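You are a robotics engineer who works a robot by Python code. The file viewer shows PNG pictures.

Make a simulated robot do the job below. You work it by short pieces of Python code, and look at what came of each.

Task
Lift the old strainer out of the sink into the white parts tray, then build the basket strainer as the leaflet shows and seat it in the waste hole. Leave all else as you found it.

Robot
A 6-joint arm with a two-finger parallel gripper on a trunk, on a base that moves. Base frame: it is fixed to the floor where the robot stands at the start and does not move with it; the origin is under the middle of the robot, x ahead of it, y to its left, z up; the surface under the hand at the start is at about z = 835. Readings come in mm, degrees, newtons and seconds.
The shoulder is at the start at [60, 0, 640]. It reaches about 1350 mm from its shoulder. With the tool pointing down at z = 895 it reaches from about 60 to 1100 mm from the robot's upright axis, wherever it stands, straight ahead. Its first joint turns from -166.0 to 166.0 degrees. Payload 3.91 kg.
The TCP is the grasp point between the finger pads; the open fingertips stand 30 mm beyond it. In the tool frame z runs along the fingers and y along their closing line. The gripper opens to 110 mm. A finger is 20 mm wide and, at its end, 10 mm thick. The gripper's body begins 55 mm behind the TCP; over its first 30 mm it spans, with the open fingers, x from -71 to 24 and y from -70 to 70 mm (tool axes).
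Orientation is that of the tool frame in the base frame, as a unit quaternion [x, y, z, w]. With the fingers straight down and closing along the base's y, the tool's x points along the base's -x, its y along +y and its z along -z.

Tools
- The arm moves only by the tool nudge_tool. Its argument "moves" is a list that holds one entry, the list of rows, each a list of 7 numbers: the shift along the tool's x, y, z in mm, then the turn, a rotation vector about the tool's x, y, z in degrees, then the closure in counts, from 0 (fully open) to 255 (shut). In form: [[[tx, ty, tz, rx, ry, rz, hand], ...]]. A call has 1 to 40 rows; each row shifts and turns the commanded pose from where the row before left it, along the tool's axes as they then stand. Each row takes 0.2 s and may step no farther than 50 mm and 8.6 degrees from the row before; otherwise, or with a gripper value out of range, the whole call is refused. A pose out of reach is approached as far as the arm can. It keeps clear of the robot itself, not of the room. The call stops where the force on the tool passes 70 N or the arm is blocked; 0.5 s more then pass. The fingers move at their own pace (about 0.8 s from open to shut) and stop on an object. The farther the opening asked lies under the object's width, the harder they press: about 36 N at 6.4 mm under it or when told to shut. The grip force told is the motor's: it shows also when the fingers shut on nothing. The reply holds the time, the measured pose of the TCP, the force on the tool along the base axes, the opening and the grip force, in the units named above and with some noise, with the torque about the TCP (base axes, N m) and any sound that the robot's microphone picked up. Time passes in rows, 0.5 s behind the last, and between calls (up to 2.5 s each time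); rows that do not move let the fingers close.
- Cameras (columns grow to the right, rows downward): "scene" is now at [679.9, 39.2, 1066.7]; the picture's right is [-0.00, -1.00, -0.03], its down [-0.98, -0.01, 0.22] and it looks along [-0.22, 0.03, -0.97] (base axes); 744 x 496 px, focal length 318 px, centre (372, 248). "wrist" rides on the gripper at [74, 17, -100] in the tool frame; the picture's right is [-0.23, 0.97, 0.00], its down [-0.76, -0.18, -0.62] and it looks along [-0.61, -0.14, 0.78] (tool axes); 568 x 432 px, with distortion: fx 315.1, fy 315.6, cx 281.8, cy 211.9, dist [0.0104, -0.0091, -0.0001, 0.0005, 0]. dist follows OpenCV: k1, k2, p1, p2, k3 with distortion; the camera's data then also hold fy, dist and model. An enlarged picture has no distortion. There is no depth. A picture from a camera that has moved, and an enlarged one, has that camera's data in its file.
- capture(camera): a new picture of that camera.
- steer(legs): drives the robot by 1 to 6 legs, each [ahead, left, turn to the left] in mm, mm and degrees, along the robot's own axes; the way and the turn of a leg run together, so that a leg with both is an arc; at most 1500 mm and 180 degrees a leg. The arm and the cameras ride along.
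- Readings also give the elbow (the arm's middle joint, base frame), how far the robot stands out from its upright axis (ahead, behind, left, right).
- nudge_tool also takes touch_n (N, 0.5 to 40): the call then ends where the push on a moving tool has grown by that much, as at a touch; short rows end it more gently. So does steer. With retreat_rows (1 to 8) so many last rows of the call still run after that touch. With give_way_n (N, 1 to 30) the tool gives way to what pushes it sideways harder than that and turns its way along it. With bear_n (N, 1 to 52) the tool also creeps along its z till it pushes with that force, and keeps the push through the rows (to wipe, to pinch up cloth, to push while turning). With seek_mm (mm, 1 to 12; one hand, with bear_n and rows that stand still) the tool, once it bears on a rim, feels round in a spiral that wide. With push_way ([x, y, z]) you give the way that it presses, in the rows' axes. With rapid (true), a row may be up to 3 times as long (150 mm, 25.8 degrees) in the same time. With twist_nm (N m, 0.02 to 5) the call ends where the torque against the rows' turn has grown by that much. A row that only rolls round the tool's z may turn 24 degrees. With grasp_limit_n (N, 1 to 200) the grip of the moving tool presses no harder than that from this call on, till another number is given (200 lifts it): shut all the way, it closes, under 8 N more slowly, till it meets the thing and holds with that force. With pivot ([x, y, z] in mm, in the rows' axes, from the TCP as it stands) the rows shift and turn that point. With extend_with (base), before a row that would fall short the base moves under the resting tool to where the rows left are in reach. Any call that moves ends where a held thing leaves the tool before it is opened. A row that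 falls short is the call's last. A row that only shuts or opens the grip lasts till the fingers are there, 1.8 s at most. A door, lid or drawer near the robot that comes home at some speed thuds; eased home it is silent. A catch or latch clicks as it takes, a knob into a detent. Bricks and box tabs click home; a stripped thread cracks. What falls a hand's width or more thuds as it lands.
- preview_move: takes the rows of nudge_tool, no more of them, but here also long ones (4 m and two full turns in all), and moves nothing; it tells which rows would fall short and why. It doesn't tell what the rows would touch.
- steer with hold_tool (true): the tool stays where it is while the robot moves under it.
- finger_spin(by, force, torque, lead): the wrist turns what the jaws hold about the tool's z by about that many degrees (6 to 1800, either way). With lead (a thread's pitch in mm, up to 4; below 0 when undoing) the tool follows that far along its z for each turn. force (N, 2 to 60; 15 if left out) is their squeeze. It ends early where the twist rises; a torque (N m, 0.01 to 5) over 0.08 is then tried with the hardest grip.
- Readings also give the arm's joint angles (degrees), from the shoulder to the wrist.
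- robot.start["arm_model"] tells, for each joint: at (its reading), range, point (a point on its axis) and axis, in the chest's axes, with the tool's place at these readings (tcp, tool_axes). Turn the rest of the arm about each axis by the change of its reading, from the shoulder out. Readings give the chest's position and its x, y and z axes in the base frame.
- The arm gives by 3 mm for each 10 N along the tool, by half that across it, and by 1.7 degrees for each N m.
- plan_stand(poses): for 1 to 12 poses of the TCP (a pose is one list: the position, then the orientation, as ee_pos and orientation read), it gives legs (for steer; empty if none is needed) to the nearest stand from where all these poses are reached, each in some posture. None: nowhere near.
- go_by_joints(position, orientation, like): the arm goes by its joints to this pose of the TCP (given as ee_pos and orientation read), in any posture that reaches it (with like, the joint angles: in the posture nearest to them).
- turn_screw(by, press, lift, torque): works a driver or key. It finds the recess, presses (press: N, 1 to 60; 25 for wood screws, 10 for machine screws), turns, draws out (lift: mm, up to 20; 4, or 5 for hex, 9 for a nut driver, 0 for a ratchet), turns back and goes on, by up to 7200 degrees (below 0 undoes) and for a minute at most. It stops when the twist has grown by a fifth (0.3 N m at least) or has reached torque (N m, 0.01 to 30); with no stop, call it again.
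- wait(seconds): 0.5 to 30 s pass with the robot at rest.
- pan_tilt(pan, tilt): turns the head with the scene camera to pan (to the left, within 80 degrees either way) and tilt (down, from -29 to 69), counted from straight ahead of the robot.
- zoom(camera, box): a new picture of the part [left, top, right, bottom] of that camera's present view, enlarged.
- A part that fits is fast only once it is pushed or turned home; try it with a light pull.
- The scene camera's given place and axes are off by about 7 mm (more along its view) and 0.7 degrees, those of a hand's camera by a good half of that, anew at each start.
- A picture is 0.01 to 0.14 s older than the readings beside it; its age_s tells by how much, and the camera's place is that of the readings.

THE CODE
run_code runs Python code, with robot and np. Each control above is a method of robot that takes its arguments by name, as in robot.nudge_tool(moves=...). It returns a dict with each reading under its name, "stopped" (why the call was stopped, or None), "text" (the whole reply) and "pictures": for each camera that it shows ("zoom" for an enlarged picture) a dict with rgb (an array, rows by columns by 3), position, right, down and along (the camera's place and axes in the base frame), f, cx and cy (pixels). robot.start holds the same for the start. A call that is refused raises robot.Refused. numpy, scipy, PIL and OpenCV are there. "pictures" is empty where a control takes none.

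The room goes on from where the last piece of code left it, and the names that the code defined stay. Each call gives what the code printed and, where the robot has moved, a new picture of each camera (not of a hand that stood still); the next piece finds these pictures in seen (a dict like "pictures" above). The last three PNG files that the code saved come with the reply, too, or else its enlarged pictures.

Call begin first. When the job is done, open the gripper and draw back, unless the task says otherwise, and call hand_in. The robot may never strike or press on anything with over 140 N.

Request:
begin()

```text
The code runs in /workdir/runs/start0.
clock: 0.0
ee_pos: [592.7, 36.3, 1037.5]
orientation: [0.0, 1.0, 0.001, 0.0]
ft_force: [0.0, 0.0, -0.4]
torque: [0.01, -0.03, -0.01]
finger_gap: 110.0
gripper_force: 0.0
joint angles: [-3.9, -6.3, 0.0, 100.0, 0.0, 86.1, 4.0]
elbow: [43.3, 1.2, 1235.5]
robot x, y, heading: [-1.1, -1.4, 0.1]
stands out: [712.0, 305.0, 305.0, 305.0]
chest position: [61.3, -0.0, 639.6]
chest axes: [[1.0, 0.0, -0.0025], [0.0, 1.0, -0.0001], [0.0025, 0.0001, 1.0]]
head pan, tilt: [1.4, 12.8]
at 0 s; pictures: scene, wrist
```

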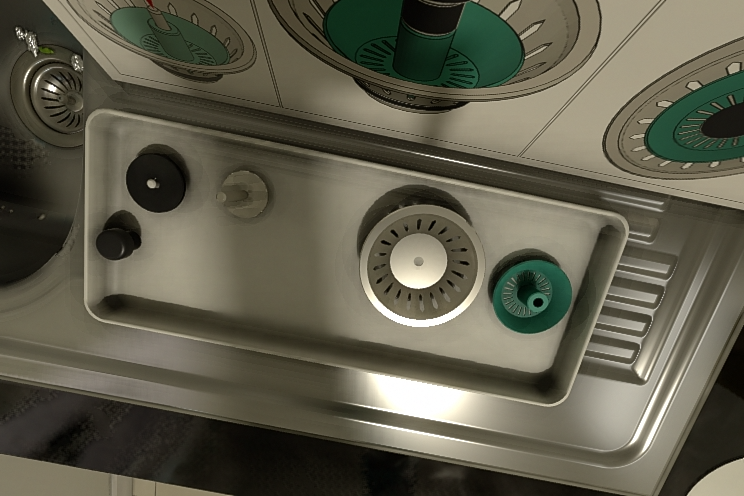

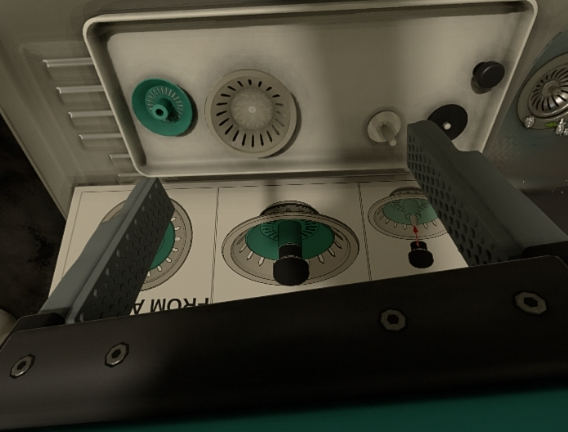

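```python
import json
for k,v in robot.start.items():
    if k=='pictures':
        for c,p in v.items():
            print(c,{kk:(vv if kk!='rgb' else vv.shape) for kk,vv in p.items()})
    else: print(k,v)
print([m for m in dir(robot) if not m.startswith('_')])
```

```text
stopped None
text clock: 0.0
ee_pos: [592.7, 36.3, 1037.5]
orientation: [0.0, 1.0, 0.001, 0.0]
ft_force: [0.0, 0.0, -0.4]
torque: [0.01, -0.03, -0.01]
finger_gap: 110.0
gripper_force: 0.0
joint angles: [-3.9, -6.3, 0.0, 100.0, 0.0, 86.1, 4.0]
elbow: [43.3, 1.2, 1235.5]
robot x, y, heading: [-1.1, -1.4, 0.1]
stands out: [712.0, 305.0, 305.0, 305.0]
chest position: [61.3, -0.0, 639.6]
chest axes: [[1.0, 0.0, -0.0025], [0.0, 1.0, -0.0001], [0.0025, 0.0001, 1.0]]
head pan, tilt: [1.4, 12.8]
clock 0.0
ee_pos [592.7, 36.3, 1037.5]
orientation [0.0, 1.0, 0.001, 0.0]
ft_force [0.0, 0.0, -0.4]
torque [0.01, -0.03, -0.01]
finger_gap 110.0
gripper_force 0.0
joint angles [-3.9, -6.3, 0.0, 100.0, 0.0, 86.1, 4.0]
elbow [43.3, 1.2, 1235.5]
robot x, y, heading [-1.1, -1.4, 0.1]
stands out [712.0, 305.0, 305.0, 305.0]
chest position [61.3, -0.0, 639.6]
chest axes [[1.0, 0.0, -0.0025], [0.0, 1.0, -0.0001], [0.0025, 0.0001, 1.0]]
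head pan, tilt [1.4, 12.8]
scene {'position': array([ 679.9,   39.2, 1066.7]), 'right': array([-6.000e-04, -9.997e-01, -2.590e-02]), 'down': array([-0.9751, -0.0052,  0.2216]), 'along': array([-0.2216,  0.0254, -0.9748]), 'f': 317.7, 'cx': 372.0, 'cy': 248.0, 'age_s': 0.033, 'rgb': (496, 744, 3)}
wrist {'position': array([ 518.2,   54.5, 1139. ]), 'right': array([0.2287, 0.9735, 0.0013]), 'down': array([ 0.7606, -0.1795,  0.6239]), 'along': array([ 0.6076, -0.1417, -0.7815]), 'f': 315.1, 'cx': 281.8, 'cy': 211.9, 'fy': 315.6, 'dist': array([ 0.0104, -0.0091, -0.0001,  0.0005,  0.    ]), 'model': 'radial', 'age_s': 0.036, 'rgb': (432, 568, 3)}
arm_model {'at': [-3.94, -6.26, 0.0, 99.99, 0.05, 86.09, 3.97], 'range': [[-164.0, 164.0], [-84.0, 118.0], [0.0, 0.0], [2.0, 147.0], [-164.0, 164.0], [-115.0, 115.0], [-172.0, 172.0]], 'point': [[-1.2, -0.1, -149.3], [-1.6, -0.1, 0.7], [-21.4, -1.4, 177.4], [-21.7, -1.4, 594.9], [155.5, 10.8, 630.1], [526.0, 36.3, 606.9], [526.4, 36.4, 536.9]], 'axis': [[0.0025, 0.0001, -1.0], [-0.0687, 0.9976, -0.0001], [0.0, 0.0, 0.0], [-0.0687, 0.9976, -0.0001], [0.9957, 0.0686, -0.0625], [-0.0686, 0.9976, 0.0008], [0.0056, 0.0012, -1.0]], 'slides': [False, False, False, False, False, False, False], 'tcp': [527.2, 36.5, 401.9], 'tool_axes': [[-1.0, 0.0006, -0.0056], [0.0006, 1.0, 0.0012], [0.0056, 0.0012, -1.0]]}
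['Refused', 'start']
at 0 s; pictures: none, as the robot has not moved
```

```python
from PIL import Image
import cv2
from scipy.spatial.transform import Rotation as R
def save(p,name):
    Image.fromarray(p['rgb']).save(name)
z=robot.zoom(camera='scene',box=[80,120,290,280]); save(z['pictures']['zoom'],'z1.png')
print(z['text'])
z=robot.zoom(camera='scene',box=[340,170,600,350]); save(z['pictures']['zoom'],'z2.png')
z=robot.zoom(camera='scene',box=[0,10,180,170]); save(z['pictures']['zoom'],'z3.png')
print({k:(v if k!='rgb' else v.shape) for k,v in z['pictures']['zoom'].items()})
```

```text
3.10 times; it has an f, cx and cy of its own
{'position': array([ 679.9,   39.2, 1066.7]), 'right': array([-6.000e-04, -9.997e-01, -2.590e-02]), 'down': array([-0.9751, -0.0052,  0.2216]), 'along': array([-0.2216,  0.0254, -0.9748]), 'f': 984.8, 'cx': 1153.2, 'cy': 737.8, 'age_s': 0.033, 'rgb': (496, 744, 3)}
at 0 s; pictures: z1.png, z2.png, z3.png
```

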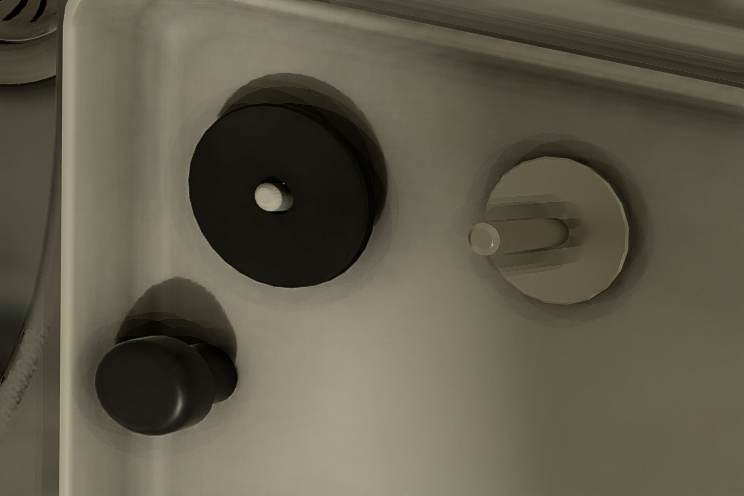

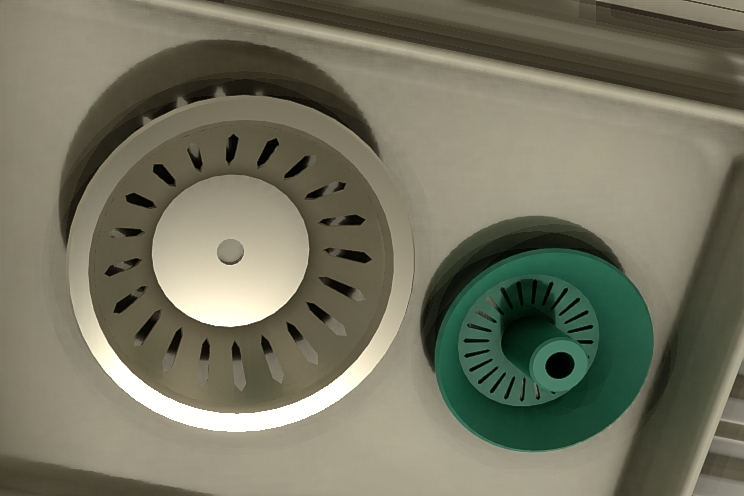

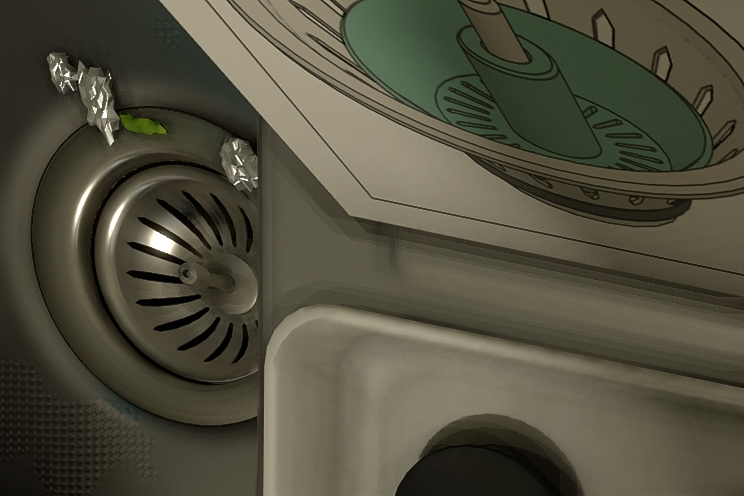

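```python
r=robot.pan_tilt(pan=0,tilt=30)
print(r['text'])
for c,p in r['pictures'].items(): print(c,{k:(v if k!='rgb' else v.shape) for k,v in p.items()})
```

```text
clock: 1.2
ee_pos: [592.7, 36.4, 1037.4]
orientation: [0.0, 1.0, 0.001, 0.0]
ft_force: [-0.1, -0.2, 0.0]
torque: [0.0, 0.01, -0.01]
finger_gap: 110.0
gripper_force: 0.0
joint angles: [-4.0, -6.2, 0.0, 100.0, 0.0, 86.1, 4.0]
elbow: [44.9, -1.3, 1234.6]
robot x, y, heading: [-1.1, -1.4, 0.1]
stands out: [703.0, 305.0, 305.0, 305.0]
chest position: [61.3, -0.0, 639.6]
chest axes: [[1.0, 0.0, -0.0025], [0.0, 1.0, -0.0001], [0.0025, 0.0001, 1.0]]
head pan, tilt: [-0.1, 30.1]
at 1 s; pictures: scene, wrist
```

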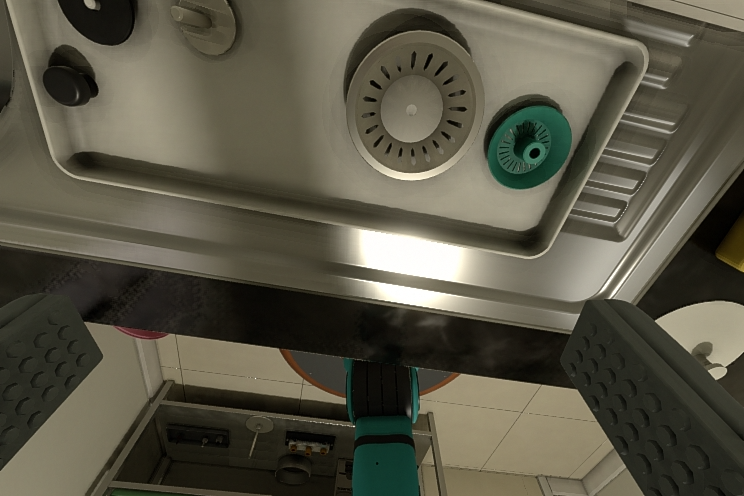

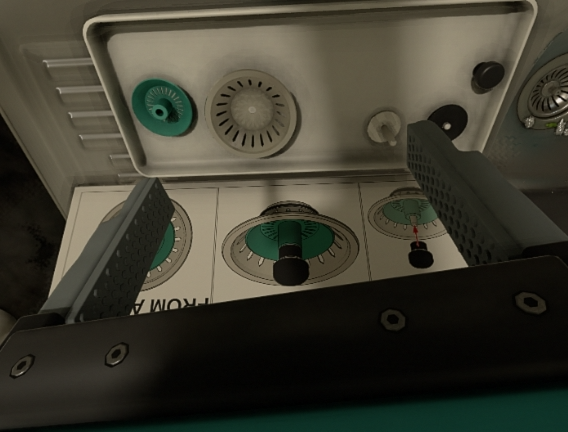

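```python
def cam(p): return {k:(np.round(v,4).tolist() if k!='rgb' and k!='model' else None) for k,v in p.items() if k not in('rgb','model')}
for c,p in seen.items(): print(c,cam(p))
r=robot.pan_tilt(pan=0,tilt=-29)
p=robot.capture(camera='scene')['pictures']['scene']; print(cam(p))
```

```text
scene {'position': [649.9, 36.7, 1070.3], 'right': [-0.0006, -1.0, 0.0001], 'down': [-0.8654, 0.0006, 0.5011], 'along': [-0.5011, 0.0002, -0.8654], 'f': 317.7, 'cx': 372.0, 'cy': 248.0, 'age_s': 0.038}
wrist {'position': [518.4, 54.6, 1139.0], 'right': [0.2287, 0.9735, 0.0009], 'down': [0.7612, -0.1794, 0.6232], 'along': [0.6069, -0.1419, -0.7821], 'f': 315.1, 'cx': 281.8, 'cy': 211.9, 'fy': 315.6, 'dist': [0.0104, -0.0091, -0.0001, 0.0005, 0.0], 'age_s': 0.04}
{'position': [746.4, 36.7, 1093.6], 'right': [-0.0006, -1.0, 0.0001], 'down': [-0.8776, 0.0005, -0.4794], 'along': [0.4794, -0.0004, -0.8776], 'f': 317.7, 'cx': 372.0, 'cy': 248.0, 'age_s': 0.025}
at 3 s; pictures: scene, wrist
```

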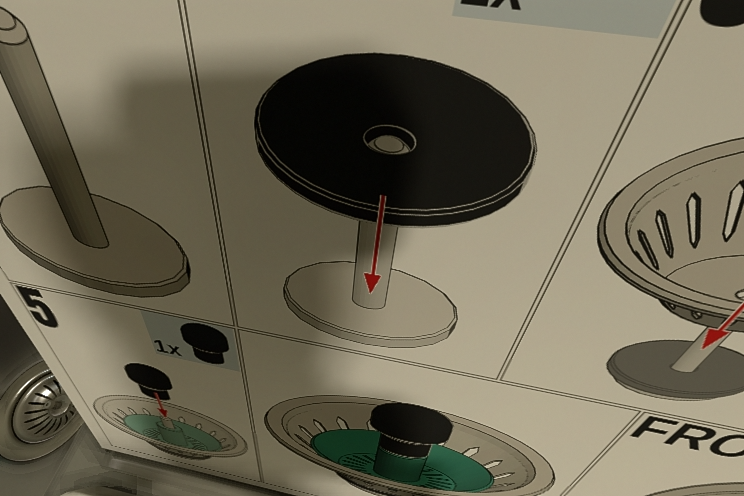

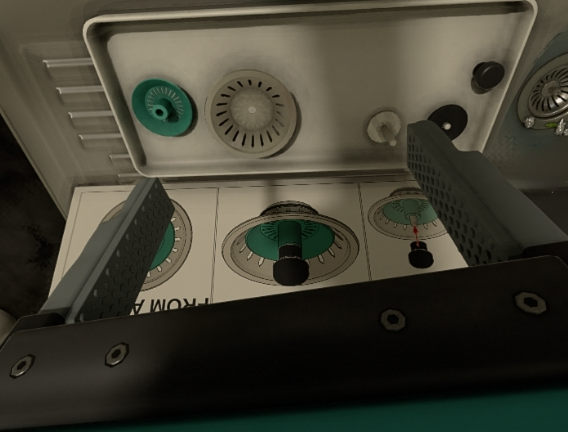

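```python
r=robot.pan_tilt(pan=0,tilt=0)
S={'r':r,'grip':0}
def pose():
    r=S['r']; return np.array(r['ee_pos'],float), R.from_quat(r['orientation'])
def brief(r):
    print({k:r[k] for k in ('clock','ee_pos','orientation','ft_force','torque','finger_gap','gripper_force','stopped') if k in r})
    ex=[l for l in r['text'].split('\n') if not any(l.startswith(k) for k in ('clock','ee_pos','orientation','ft_force','torque','finger_gap','gripper_force','joint angles','elbow','robot x','stands out','chest','head pan'))]
    if ex: print(ex)
def rows_to(p1,R1=None,grip=None,step=30,astep=6,p0=None,R0=None):
    if p0 is None: p0,R0=pose()
    if R1 is None: R1=R0
    if grip is None: grip=S['grip']
    p1=np.array(p1,float)
    rv=(R0.inv()*R1).as_rotvec()
    n=int(max(1,np.ceil(np.linalg.norm(p1-p0)/step),np.ceil(np.degrees(np.linalg.norm(rv))/astep)))
    rows=[];Rc=R0
    for i in range(n):
        d=Rc.inv().apply((p1-p0)/n)
        rows.append([*map(float,d),*map(float,np.degrees(rv/n)),int(grip)])
        Rc=Rc*R.from_rotvec(rv/n)
    return rows
def nudge(rows,quiet=False,**kw):
    r=robot.nudge_tool(moves=[rows],**kw); S['r']=r; S['grip']=rows[-1][6]
    if not quiet: brief(r)
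    return r
def goto(p1,R1=None,grip=None,step=30,astep=6,quiet=False,**kw):
    rows=rows_to(p1,R1,grip,step,astep)
    while rows:
        r=nudge(rows[:40],quiet=quiet,**kw); rows=rows[40:]
        if r['stopped']: 
            print('STOPPED',r['stopped']); break
    return r
def Rdown(yaw=0,pitch=0):
    # yaw about base z ; pitch>0 tips the fingers forward
    return R.from_euler('z',yaw,degrees=True)*R.from_euler('y',-pitch,degrees=True)*R.from_quat([0,1,0,0])
def snap(c='scene'): return robot.capture(camera=c)['pictures'][c]
def zoom(c,box): return robot.zoom(camera=c,box=[int(b) for b in box])['pictures']['zoom']
def ray(p,u,v):
    if 'dist' in p and p.get('dist') is not None:
        K=np.array([[p['f'],0,p['cx']],[0,p.get('fy',p['f']),p['cy']],[0,0,1]])
        x,y=cv2.undistortPoints(np.array([[[u,v]]],float),K,np.array(p['dist'],float))[0,0]
    else:
        x=(u-p['cx'])/p['f']; y=(v-p['cy'])/p.get('fy',p['f'])
    d=np.array(p['along'])+x*np.array(p['right'])+y*np.array(p['down'])
    return np.array(p['position'],float),d/np.linalg.norm(d)
def onz(p,u,v,z):
    o,d=ray(p,u,v); return o+d*(z-o[2])/d[2]
def proj(p,X):
    X=np.atleast_2d(np.array(X,float))-p['position']
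    x=X@p['right']/(X@p['along']); y=X@p['down']/(X@p['along'])
    if 'dist' in p and p.get('dist') is not None:
        k1,k2,p1,p2,k3=p['dist']; r2=x*x+y*y; f=1+k1*r2+k2*r2**2+k3*r2**3
        x,y=x*f+2*p1*x*y+p2*(r2+2*x*x), y*f+p1*(r2+2*y*y)+2*p2*x*y
    return np.c_[p['cx']+p['f']*x,p['cy']+p.get('fy',p['f'])*y]
def tri(obs):
    A=np.zeros((3,3));b=np.zeros(3)
    for p,u,v in obs:
        o,d=ray(p,u,v);M=np.eye(3)-np.outer(d,d);A+=M;b+=M@o
    X=np.linalg.solve(A,b)
    return X,[float(np.linalg.norm(np.cross(X-ray(p,u,v)[0],ray(p,u,v)[1]))) for p,u,v in obs]
P0=robot.start['pictures']
print(cam(snap()))
goto([450,36,1150],Rdown())
print(cam(snap()))
```

```text
{'position': [702.6, 36.7, 1069.6], 'right': [-0.0006, -1.0, 0.0001], 'down': [-1.0, 0.0006, -0.0011], 'along': [0.0011, -0.0001, -1.0], 'f': 317.7, 'cx': 372.0, 'cy': 248.0, 'age_s': 0.027}
{'clock': 6.6, 'ee_pos': [449.6, 36.5, 1150.3], 'orientation': [0.0, 1.0, 0.001, 0.0], 'ft_force': [0.3, -0.8, 0.0], 'torque': [0.0, 0.02, -0.01], 'finger_gap': 110.0, 'gripper_force': 0.1, 'stopped': None}
["joints allow a turn about the tool's z of: [160.0, -170.0]"]
{'position': [559.5, 36.3, 1182.1], 'right': [-0.0007, -1.0, 0.0001], 'down': [-1.0, 0.0007, -0.0006], 'along': [0.0006, -0.0001, -1.0], 'f': 317.7, 'cx': 372.0, 'cy': 248.0, 'age_s': 0.037}
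at 7 s; pictures: scene, wrist
```

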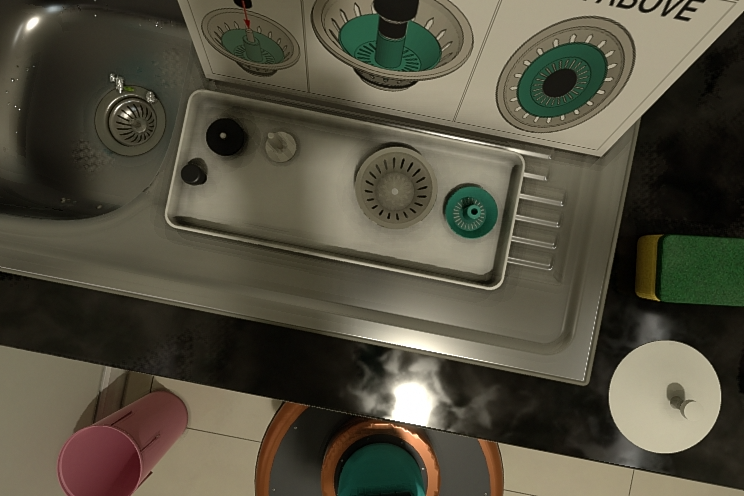

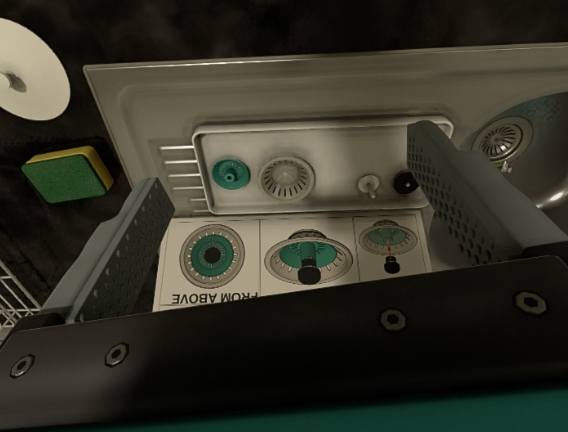

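```python
V1=dict(seen)
goto([400,36,1200],Rdown(0,30))
r=robot.pan_tilt(pan=0,tilt=-25)
p=snap();print(cam(p))
```

```text
{'clock': 8.8, 'ee_pos': [397.9, 36.2, 1201.4], 'orientation': [0.0, 0.965, 0.0, 0.261], 'ft_force': [0.7, 0.1, 1.1], 'torque': [0.02, -0.05, 0.01], 'finger_gap': 110.0, 'gripper_force': 0.1, 'stopped': None}
["joints allow a turn about the tool's z of: [160.0, -180.0]"]
{'position': [501.9, 36.5, 1320.9], 'right': [-0.0013, -1.0, 0.0015], 'down': [-0.5731, -0.0005, -0.8195], 'along': [0.8195, -0.0019, -0.5731], 'f': 317.7, 'cx': 372.0, 'cy': 248.0, 'age_s': 0.041}
at 10 s; pictures: scene, wrist
```

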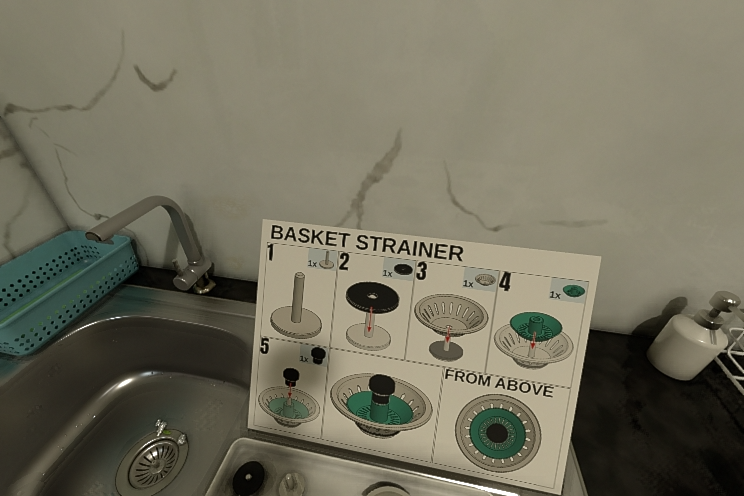

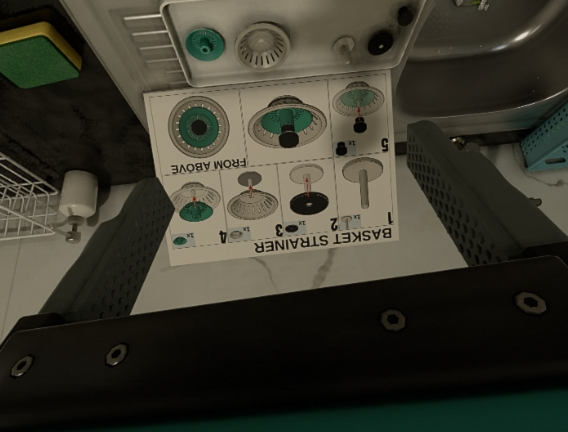

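```python
V2=dict(seen)
save(zoom('scene',[250,215,450,365]),'z1.png')
save(zoom('scene',[405,245,605,395]),'z2.png')
save(zoom('scene',[245,330,450,475]),'z3.png')
```

```text
at 10 s; pictures: z1.png, z2.png, z3.png
```

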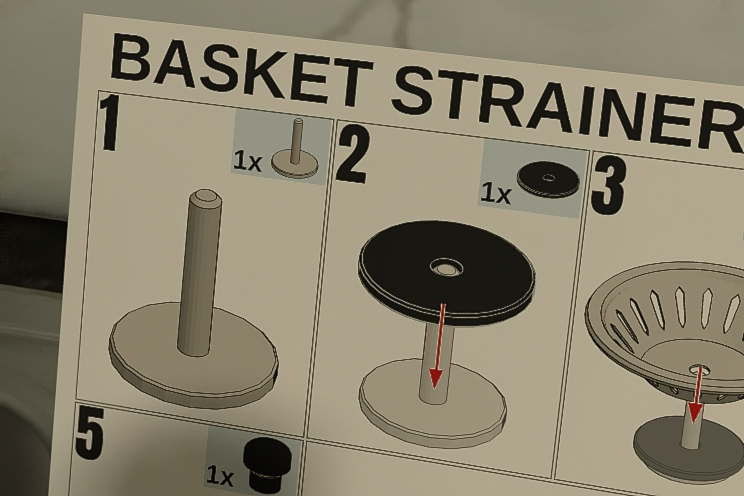

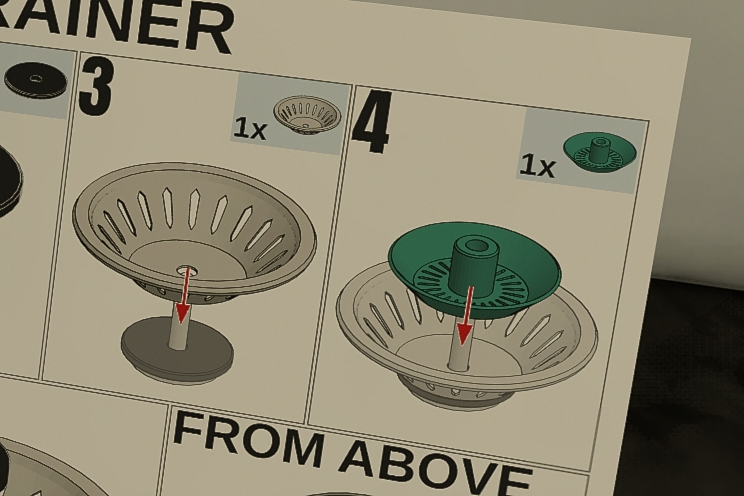

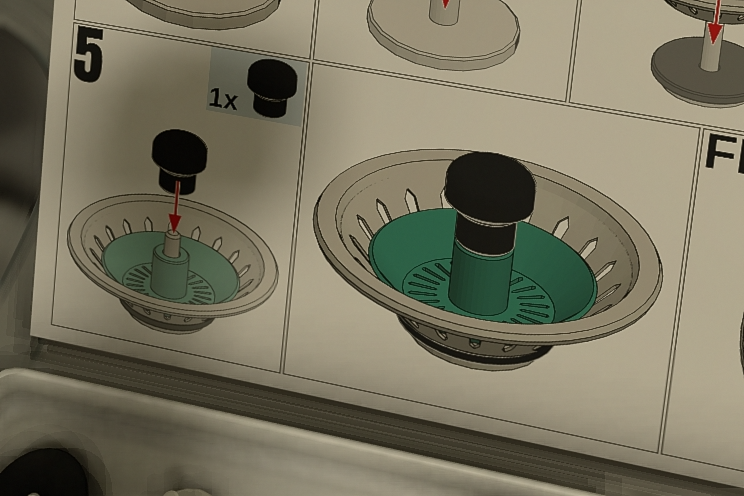

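```python
np.set_printoptions(precision=1,suppress=True)
s0,w0=P0['scene'],P0['wrist']; s1,w1=V1['scene'],V1['wrist']; s2,w2=V2['scene'],V2['wrist']
print('leaf TL',tri([(s2,262,219),(w2,399,240)]))
print('leaf TR',tri([(s2,601,257),(w2,170,265)]))
print('leaf BL',tri([(s2,248,428),(w2,390,69),(s1,206,78)]))
print('leaf BR',tri([(s2,561,494),(w2,143,93),(s1,601,156)]))
print('basket hole',tri([(s0,418,261),(s1,395,190),(w0,252,109)]))
print('green top',tri([(s0,538,302),(s1,474,211),(w0,160,111)]))
print('seal peg',tri([(s0,151,183),(s1,222,135),(w0,447,124)]))
print('stem top',tri([(s0,221,197),(s1,270,135),(w0,393,143)]))
print('knob top',tri([(s0,114,244),(s1,191,172),(w0,490,76)]))
print('drain knob',tri([(s0,52,98),(s1,127,123),(s2,155,457)]))
save(zoom('scene',[90,400,330,496]),'z1.png')
save(zoom('wrist',[160,0,440,100]),'z2.png')
save(zoom('scene',[0,180,300,400]),'z3.png')
```

```text
leaf TL (array([ 858.3,  172.4, 1114.4]), [5.46000363075308, 5.4600036307529125])
leaf TR (array([ 797.6, -235.1, 1103.2]), [4.999949987875822, 4.999949987875647])
leaf BL (array([729.1, 205.4, 853.2]), [7.23751277121051, 7.782525358016715, 6.0449543256309415])
leaf BR (array([ 652.9, -205.5,  846.2]), [6.794390259220209, 6.200787845442169, 3.8257613079847737])
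basket hole (array([619.9,   8.9, 846.9]), [3.2535182142339667, 3.246470025602161, 6.464344560210515])
green top (array([596.3, -69.3, 863.5]), [1.8995817574767748, 3.1409845904760876, 5.000449950349812])
seal peg (array([673.9, 184.9, 858.4]), [3.832665109008289, 3.763315326841517, 7.497189445078066])
stem top (array([666.5, 128.5, 882.5]), [3.2618152654995423, 3.766675606177304, 6.664098500769739])
knob top (array([634.9, 213.3, 863.6]), [2.975169791454395, 3.8827364949146124, 6.816761874203942])
drain knob (array([773.5, 452.5, 643.1]), [3.0537598161561226, 1.2402461992504887, 1.8553178381969404])
at 10 s; pictures: z1.png, z2.png, z3.png
```

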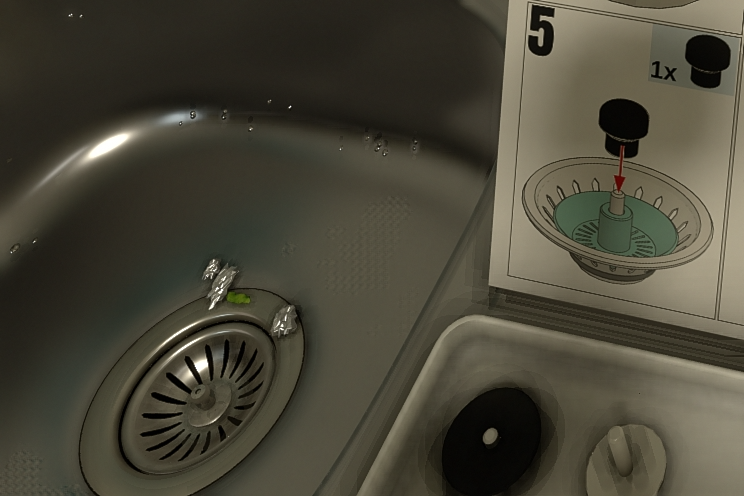

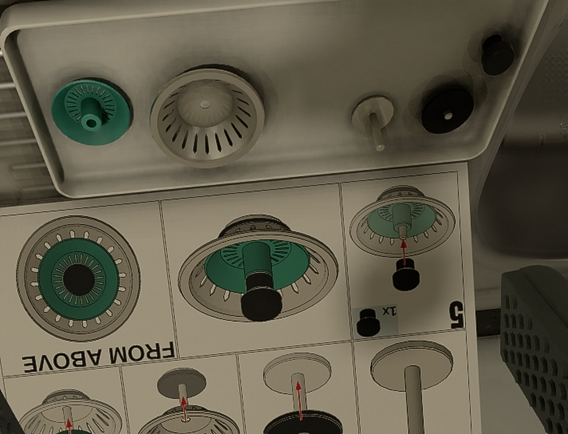

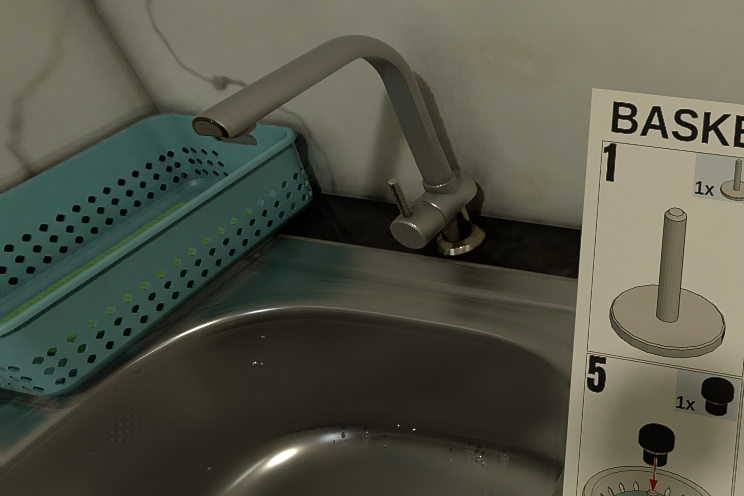

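```python
robot.pan_tilt(pan=50,tilt=-25); pa=snap(); save(pa,'z1.png'); print(cam(pa))
robot.pan_tilt(pan=-50,tilt=-25); pb=snap(); save(pb,'z2.png'); print(cam(pb))
r=robot.pan_tilt(pan=0,tilt=0); S['r']=r; print(r['text'])
```

```text
{'position': [487.9, 96.6, 1345.1], 'right': [0.3837, -0.6444, -0.6614], 'down': [-0.648, 0.3223, -0.69], 'along': [0.6579, 0.6934, -0.2939], 'f': 317.7, 'cx': 372.0, 'cy': 248.0, 'age_s': 0.028}
{'position': [487.9, -23.5, 1345.1], 'right': [-0.3843, -0.6439, 0.6616], 'down': [-0.6484, -0.3219, -0.6899], 'along': [0.6572, -0.6941, -0.2938], 'f': 317.7, 'cx': 372.0, 'cy': 248.0, 'age_s': 0.03}
clock: 15.4
ee_pos: [398.5, 35.8, 1200.8]
orientation: [0.0, 0.966, 0.0, 0.26]
ft_force: [0.2, -0.3, -0.3]
torque: [0.0, -0.01, -0.03]
finger_gap: 110.0
gripper_force: 0.1
joint angles: [-8.9, -31.4, 0.0, 103.8, -4.6, 77.8, 8.7]
elbow: [-203.5, -41.3, 1170.1]
robot x, y, heading: [-1.1, -1.4, 0.1]
stands out: [487.0, 305.0, 305.0, 305.0]
chest position: [60.2, 0.1, 639.0]
chest axes: [[1.0, 0.0, -0.0003], [0.0, 1.0, 0.0001], [0.0003, -0.0001, 1.0]]
head pan, tilt: [0.0, -0.1]
at 15 s; pictures: scene, wrist, z1.png, z2.png
```

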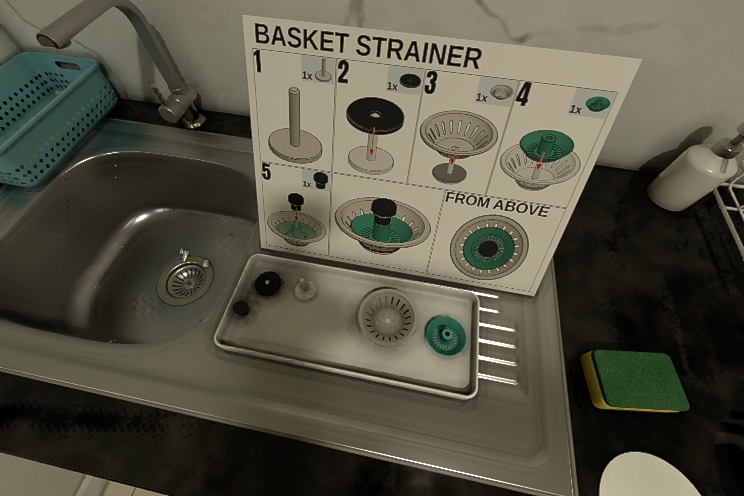

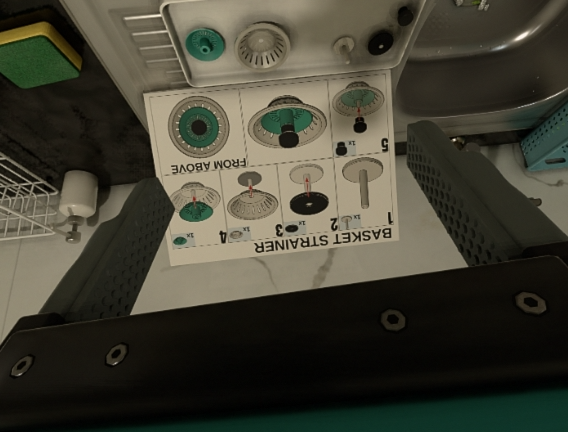

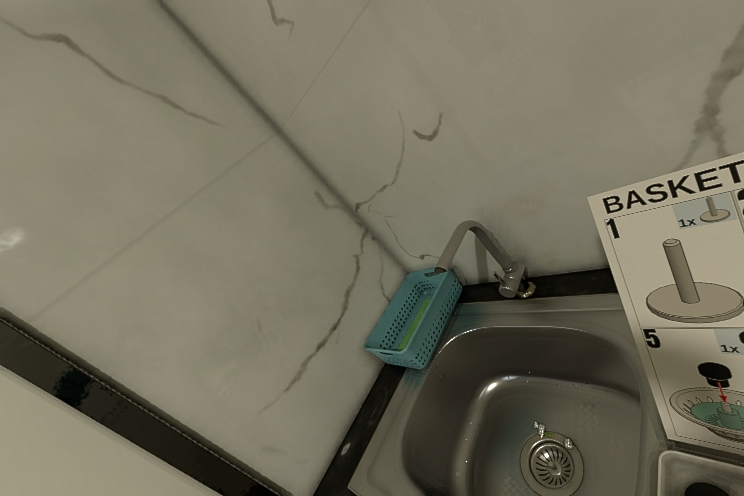

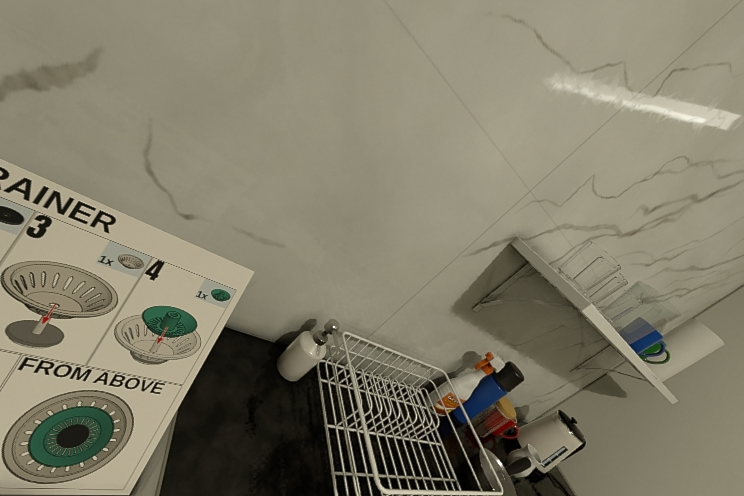

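```python
CAL=[]
def Rz(a): return R.from_euler('z',a,degrees=True)
def rec(tag=''):
    r=robot.wait(seconds=0.5); S['r']=r
    d={'r':r,'scene':snap('scene'),'wrist':snap('wrist'),'tag':tag}; CAL.append(d); return d
rec('a')
poses=[([560,20,1120],Rdown(-10,40)),
([560,20,1120],Rdown(-10,40)*Rz(60)),
([560,20,1120],Rdown(-10,40)*Rz(-60)),
([570,190,1120],Rdown(-40,40)),
([520,-140,1120],Rdown(25,40)),
([560,20,1020],Rdown(-10,25)),
]
for p_,R_ in poses:
    r=goto(p_,R_,quiet=True,astep=8)
    if r['stopped']: break
    d=rec(); print(d['r']['ee_pos'],d['r']['joint angles'],d['r']['ft_force'])
def sheet(imgs,cols=3,w=500):
    ims=[cv2.resize(i,(w,int(i.shape[0]*w/i.shape[1])),interpolation=cv2.INTER_AREA) for i in imgs]
    h=max(i.shape[0] for i in ims); rows=(len(ims)+cols-1)//cols
    out=np.zeros((rows*h,cols*w,3),np.uint8)
    for k,i in enumerate(ims): out[(k//cols)*h:(k//cols)*h+i.shape[0],(k%cols)*w:(k%cols+1)*w]=i
    return out
Image.fromarray(sheet([d['scene']['rgb'] for d in CAL[1:]])).save('z1.png')
Image.fromarray(sheet([d['wrist']['rgb'] for d in CAL[1:]])).save('z2.png')
```

```text
[559.7, 21.1, 1119.7] [-6.9, -21.3, 0.0, 108.9, -13.6, 54.5, 21.2] [0.9, 0.5, 0.2]
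[561.2, 17.6, 1120.7] [-6.3, -21.3, 0.0, 108.9, -12.7, 54.2, 80.0] [-0.8, -0.2, -0.2]
[558.9, 22.0, 1120.1] [-6.9, -21.6, 0.0, 109.2, -13.5, 54.0, -38.7] [0.3, -0.3, -0.2]
[570.1, 189.6, 1118.1] [-34.0, -9.9, 0.0, 100.0, -39.1, 79.7, 77.6] [0.6, 0.7, -0.1]
[519.9, -140.1, 1121.0] [30.1, -19.5, 0.0, 107.7, 34.3, 69.9, -60.6] [-0.4, 0.3, -0.5]
[560.8, 19.1, 1017.1] [-4.8, -17.5, 0.0, 113.9, -7.4, 59.6, 17.3] [0.3, -0.8, 0.9]
at 35 s; pictures: scene, wrist, z1.png, z2.png
```

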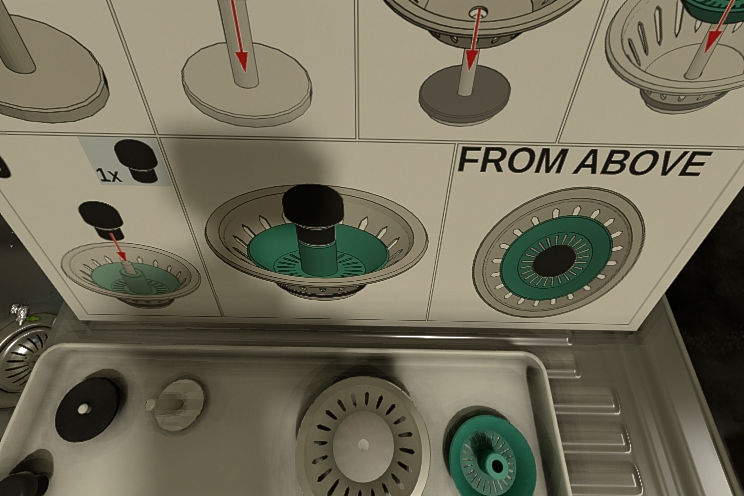

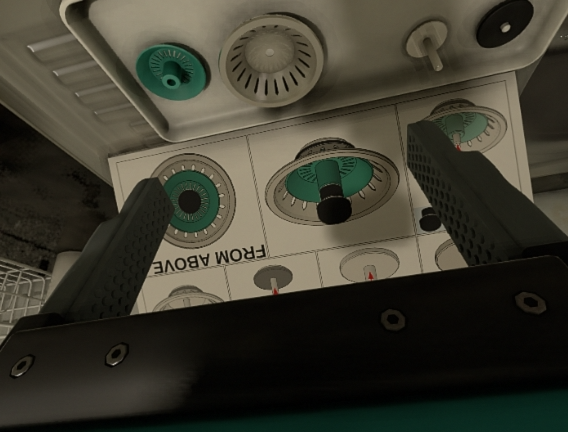

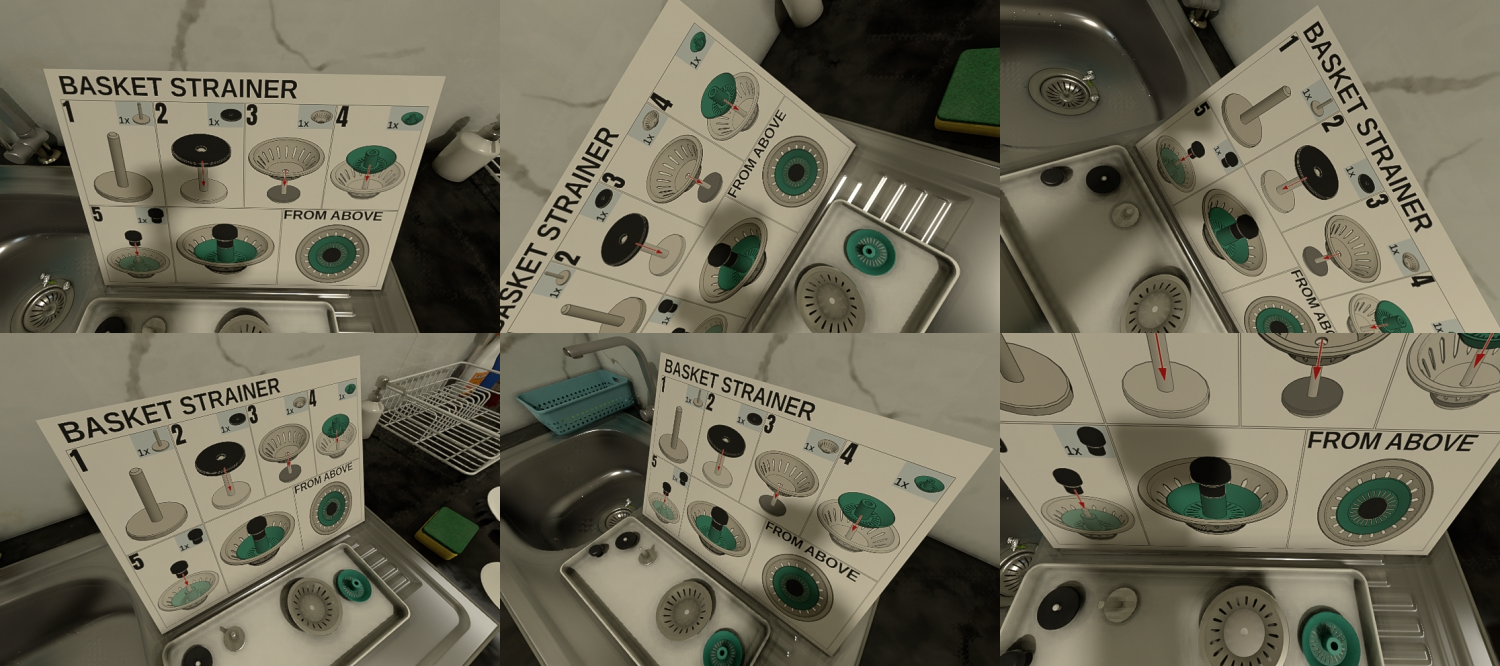

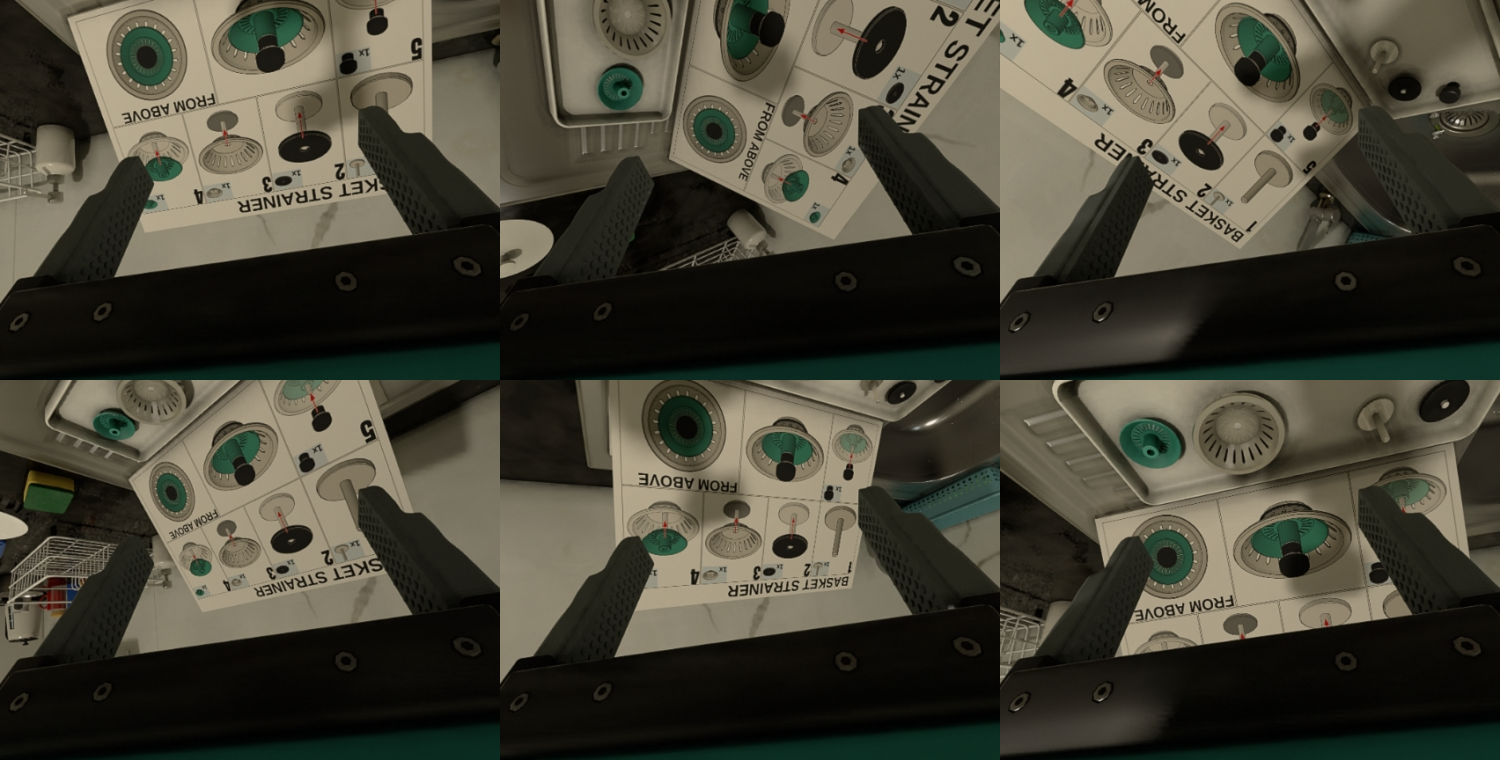

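```python
from scipy.optimize import least_squares
# leaflet plane from first guess
TL=np.array([858.3,172.4,1114.4]);TR=np.array([797.6,-235.1,1103.2]);BL=np.array([729.1,205.4,853.2]);BR=np.array([652.9,-205.5,846.2])
ex=(TR-TL+BR-BL);ex/=np.linalg.norm(ex); ey=(BL-TL+BR-TR); ey-=ex*(ey@ex); ey/=np.linalg.norm(ey); C=(TL+TR+BL+BR)/4
sc=2.0;W,H=int(460*sc),int(330*sc)
gu,gv=np.meshgrid(np.arange(W),np.arange(H))
def planept(u,v): return C+((np.asarray(u)-W/2)/sc)[...,None]*ex+((np.asarray(v)-H/2)/sc)[...,None]*ey
G=planept(gu,gv).reshape(-1,3)
def rect(p):
    uv=proj(p,G).astype(np.float32).reshape(H,W,2)
    zz=((G-p['position'])@p['along']).reshape(H,W)
    uv[zz<20]=-100
    g=cv2.cvtColor(p['rgb'],cv2.COLOR_RGB2GRAY)
    return cv2.remap(g,uv[...,0],uv[...,1],cv2.INTER_CUBIC)
T=rect(CAL[1]['scene'])
Image.fromarray(T).save('z1.png')
def hp(g):
    g=np.log(g.astype(np.float32)+8); return cv2.GaussianBlur(g,(0,0),1.2)-cv2.GaussianBlur(g,(0,0),7)
mask=np.zeros_like(T);mask[70:H-70,80:W-80]=255
pts=cv2.goodFeaturesToTrack(cv2.GaussianBlur(T,(0,0),1.5),200,0.02,22,mask=mask,blockSize=11)[:,0].round().astype(int)
sift=cv2.SIFT_create(); cl=cv2.createCLAHE(2,(8,8)); k0,d0=sift.detectAndCompute(cl.apply(T),None); Th=hp(T)
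def match(p):
    I=rect(p); k1,d1=sift.detectAndCompute(cl.apply(I),None)
    if d1 is None: return []
    m=cv2.BFMatcher().knnMatch(d0,d1,k=2); m=[a for a,b in m if a.distance<0.8*b.distance and np.linalg.norm(np.subtract(k0[a.queryIdx].pt,k1[a.trainIdx].pt))<70]
    if len(m)<12: return []
    Hm,inl=cv2.findHomography(np.float32([k0[a.queryIdx].pt for a in m]),np.float32([k1[a.trainIdx].pt for a in m]),cv2.RANSAC,2.5)
    if Hm is None or inl.sum()<10: return []
    J=hp(cv2.warpPerspective(I,Hm,(W,H),flags=cv2.INTER_CUBIC|cv2.WARP_INVERSE_MAP))
    out=[];h=18;s=5
    for i,(u,v) in enumerate(pts):
        c=cv2.matchTemplate(J[v-h-s:v+h+s+1,u-h-s:u+h+s+1],Th[v-h:v+h+1,u-h:u+h+1],cv2.TM_CCOEFF_NORMED)
        y,x=np.unravel_index(c.argmax(),c.shape)
        if c.max()<0.85 or x in(0,2*s) or y in (0,2*s): continue
        dx=0.5*(c[y,x-1]-c[y,x+1])/(c[y,x-1]-2*c[y,x]+c[y,x+1]);dy=0.5*(c[y-1,x]-c[y+1,x])/(c[y-1,x]-2*c[y,x]+c[y+1,x])
        q=cv2.perspectiveTransform(np.array([[[u+x-s+dx,v+y-s+dy]]],float),Hm)[0,0]
        out.append((i,*proj(p,planept(q[0],q[1]))[0]))
    return np.array(out)
VIEWS=[]
for k,d in enumerate(CAL):
    for c in('scene','wrist'):
        m=match(d[c]); print(k,c,len(m))
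        if len(m)>10: VIEWS.append((c,d[c],m,k))
for k,V in enumerate([P0,V1,V2]):
    for c in('scene','wrist'):
        m=match(V[c]); print('V',k,c,len(m))
        if len(m)>10: VIEWS.append((c,V[c],m,100+k))
```

```text
0 scene 152
0 wrist 138
1 scene 160
1 wrist 136
2 scene 144
2 wrist 113
3 scene 128
3 wrist 112
4 scene 158
4 wrist 133
5 scene 157
5 wrist 143
6 scene 89
6 wrist 68
V 0 scene 22
V 0 wrist 33
V 1 scene 48
V 1 wrist 58
V 2 scene 155
V 2 wrist 136
at 35 s; pictures: z1.png
```

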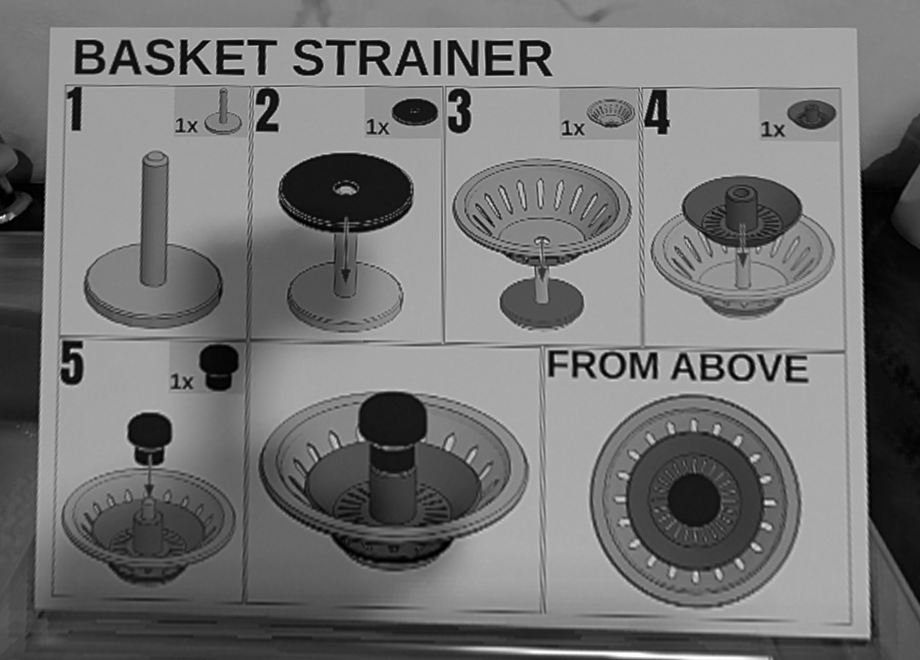

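```python
np.set_printoptions(precision=2,suppress=True)
for c,box in (('scene',[250,170,400,270]),('wrist',[260,130,400,236])):
    p=snap(c); z=zoom(c,box); h,w=z['rgb'].shape[:2]
    uu,vv=np.meshgrid(np.arange(w),np.arange(h))
    d=z['along']+((uu-z['cx'])/z['f'])[...,None]*z['right']+((vv-z['cy'])/z.get('fy',z['f']))[...,None]*z['down']
    uv=proj(p,z['position']+100*d.reshape(-1,3)).astype(np.float32).reshape(h,w,2)
    a=cv2.remap(cv2.cvtColor(p['rgb'],cv2.COLOR_RGB2GRAY),uv[...,0],uv[...,1],cv2.INTER_CUBIC).astype(np.float32)
    b=cv2.GaussianBlur(cv2.cvtColor(z['rgb'],cv2.COLOR_RGB2GRAY).astype(np.float32),(0,0),2)
    M=np.eye(2,3,dtype=np.float32); cc,M=cv2.findTransformECC(a,b,M,cv2.MOTION_TRANSLATION)
    print(c,cam(z),z['f']/p['f'],cc,M[:,2])
```

```text
scene {'position': [645.5, 4.2, 1092.2], 'right': [-0.1757, -0.9844, 0.0025], 'down': [-0.893, 0.1583, -0.4214], 'along': [0.4144, -0.0763, -0.9069], 'f': 1575.6, 'cx': 605.1, 'cy': 386.9, 'age_s': 0.03} 4.959395656279509 0.991475304559523 [2.13 1.86]
wrist {'position': [457.0, 55.4, 1076.4], 'right': [0.3749, 0.9225, 0.0927], 'down': [0.3915, -0.2481, 0.8861], 'along': [0.8403, -0.2959, -0.4542], 'f': 1281.1, 'cx': 88.4, 'cy': 334.2, 'age_s': 0.032} 4.065693430656934 0.9934248015457096 [1.18 1.08]
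at 35 s; pictures: 060_zoom.png, 062_zoom.png
```

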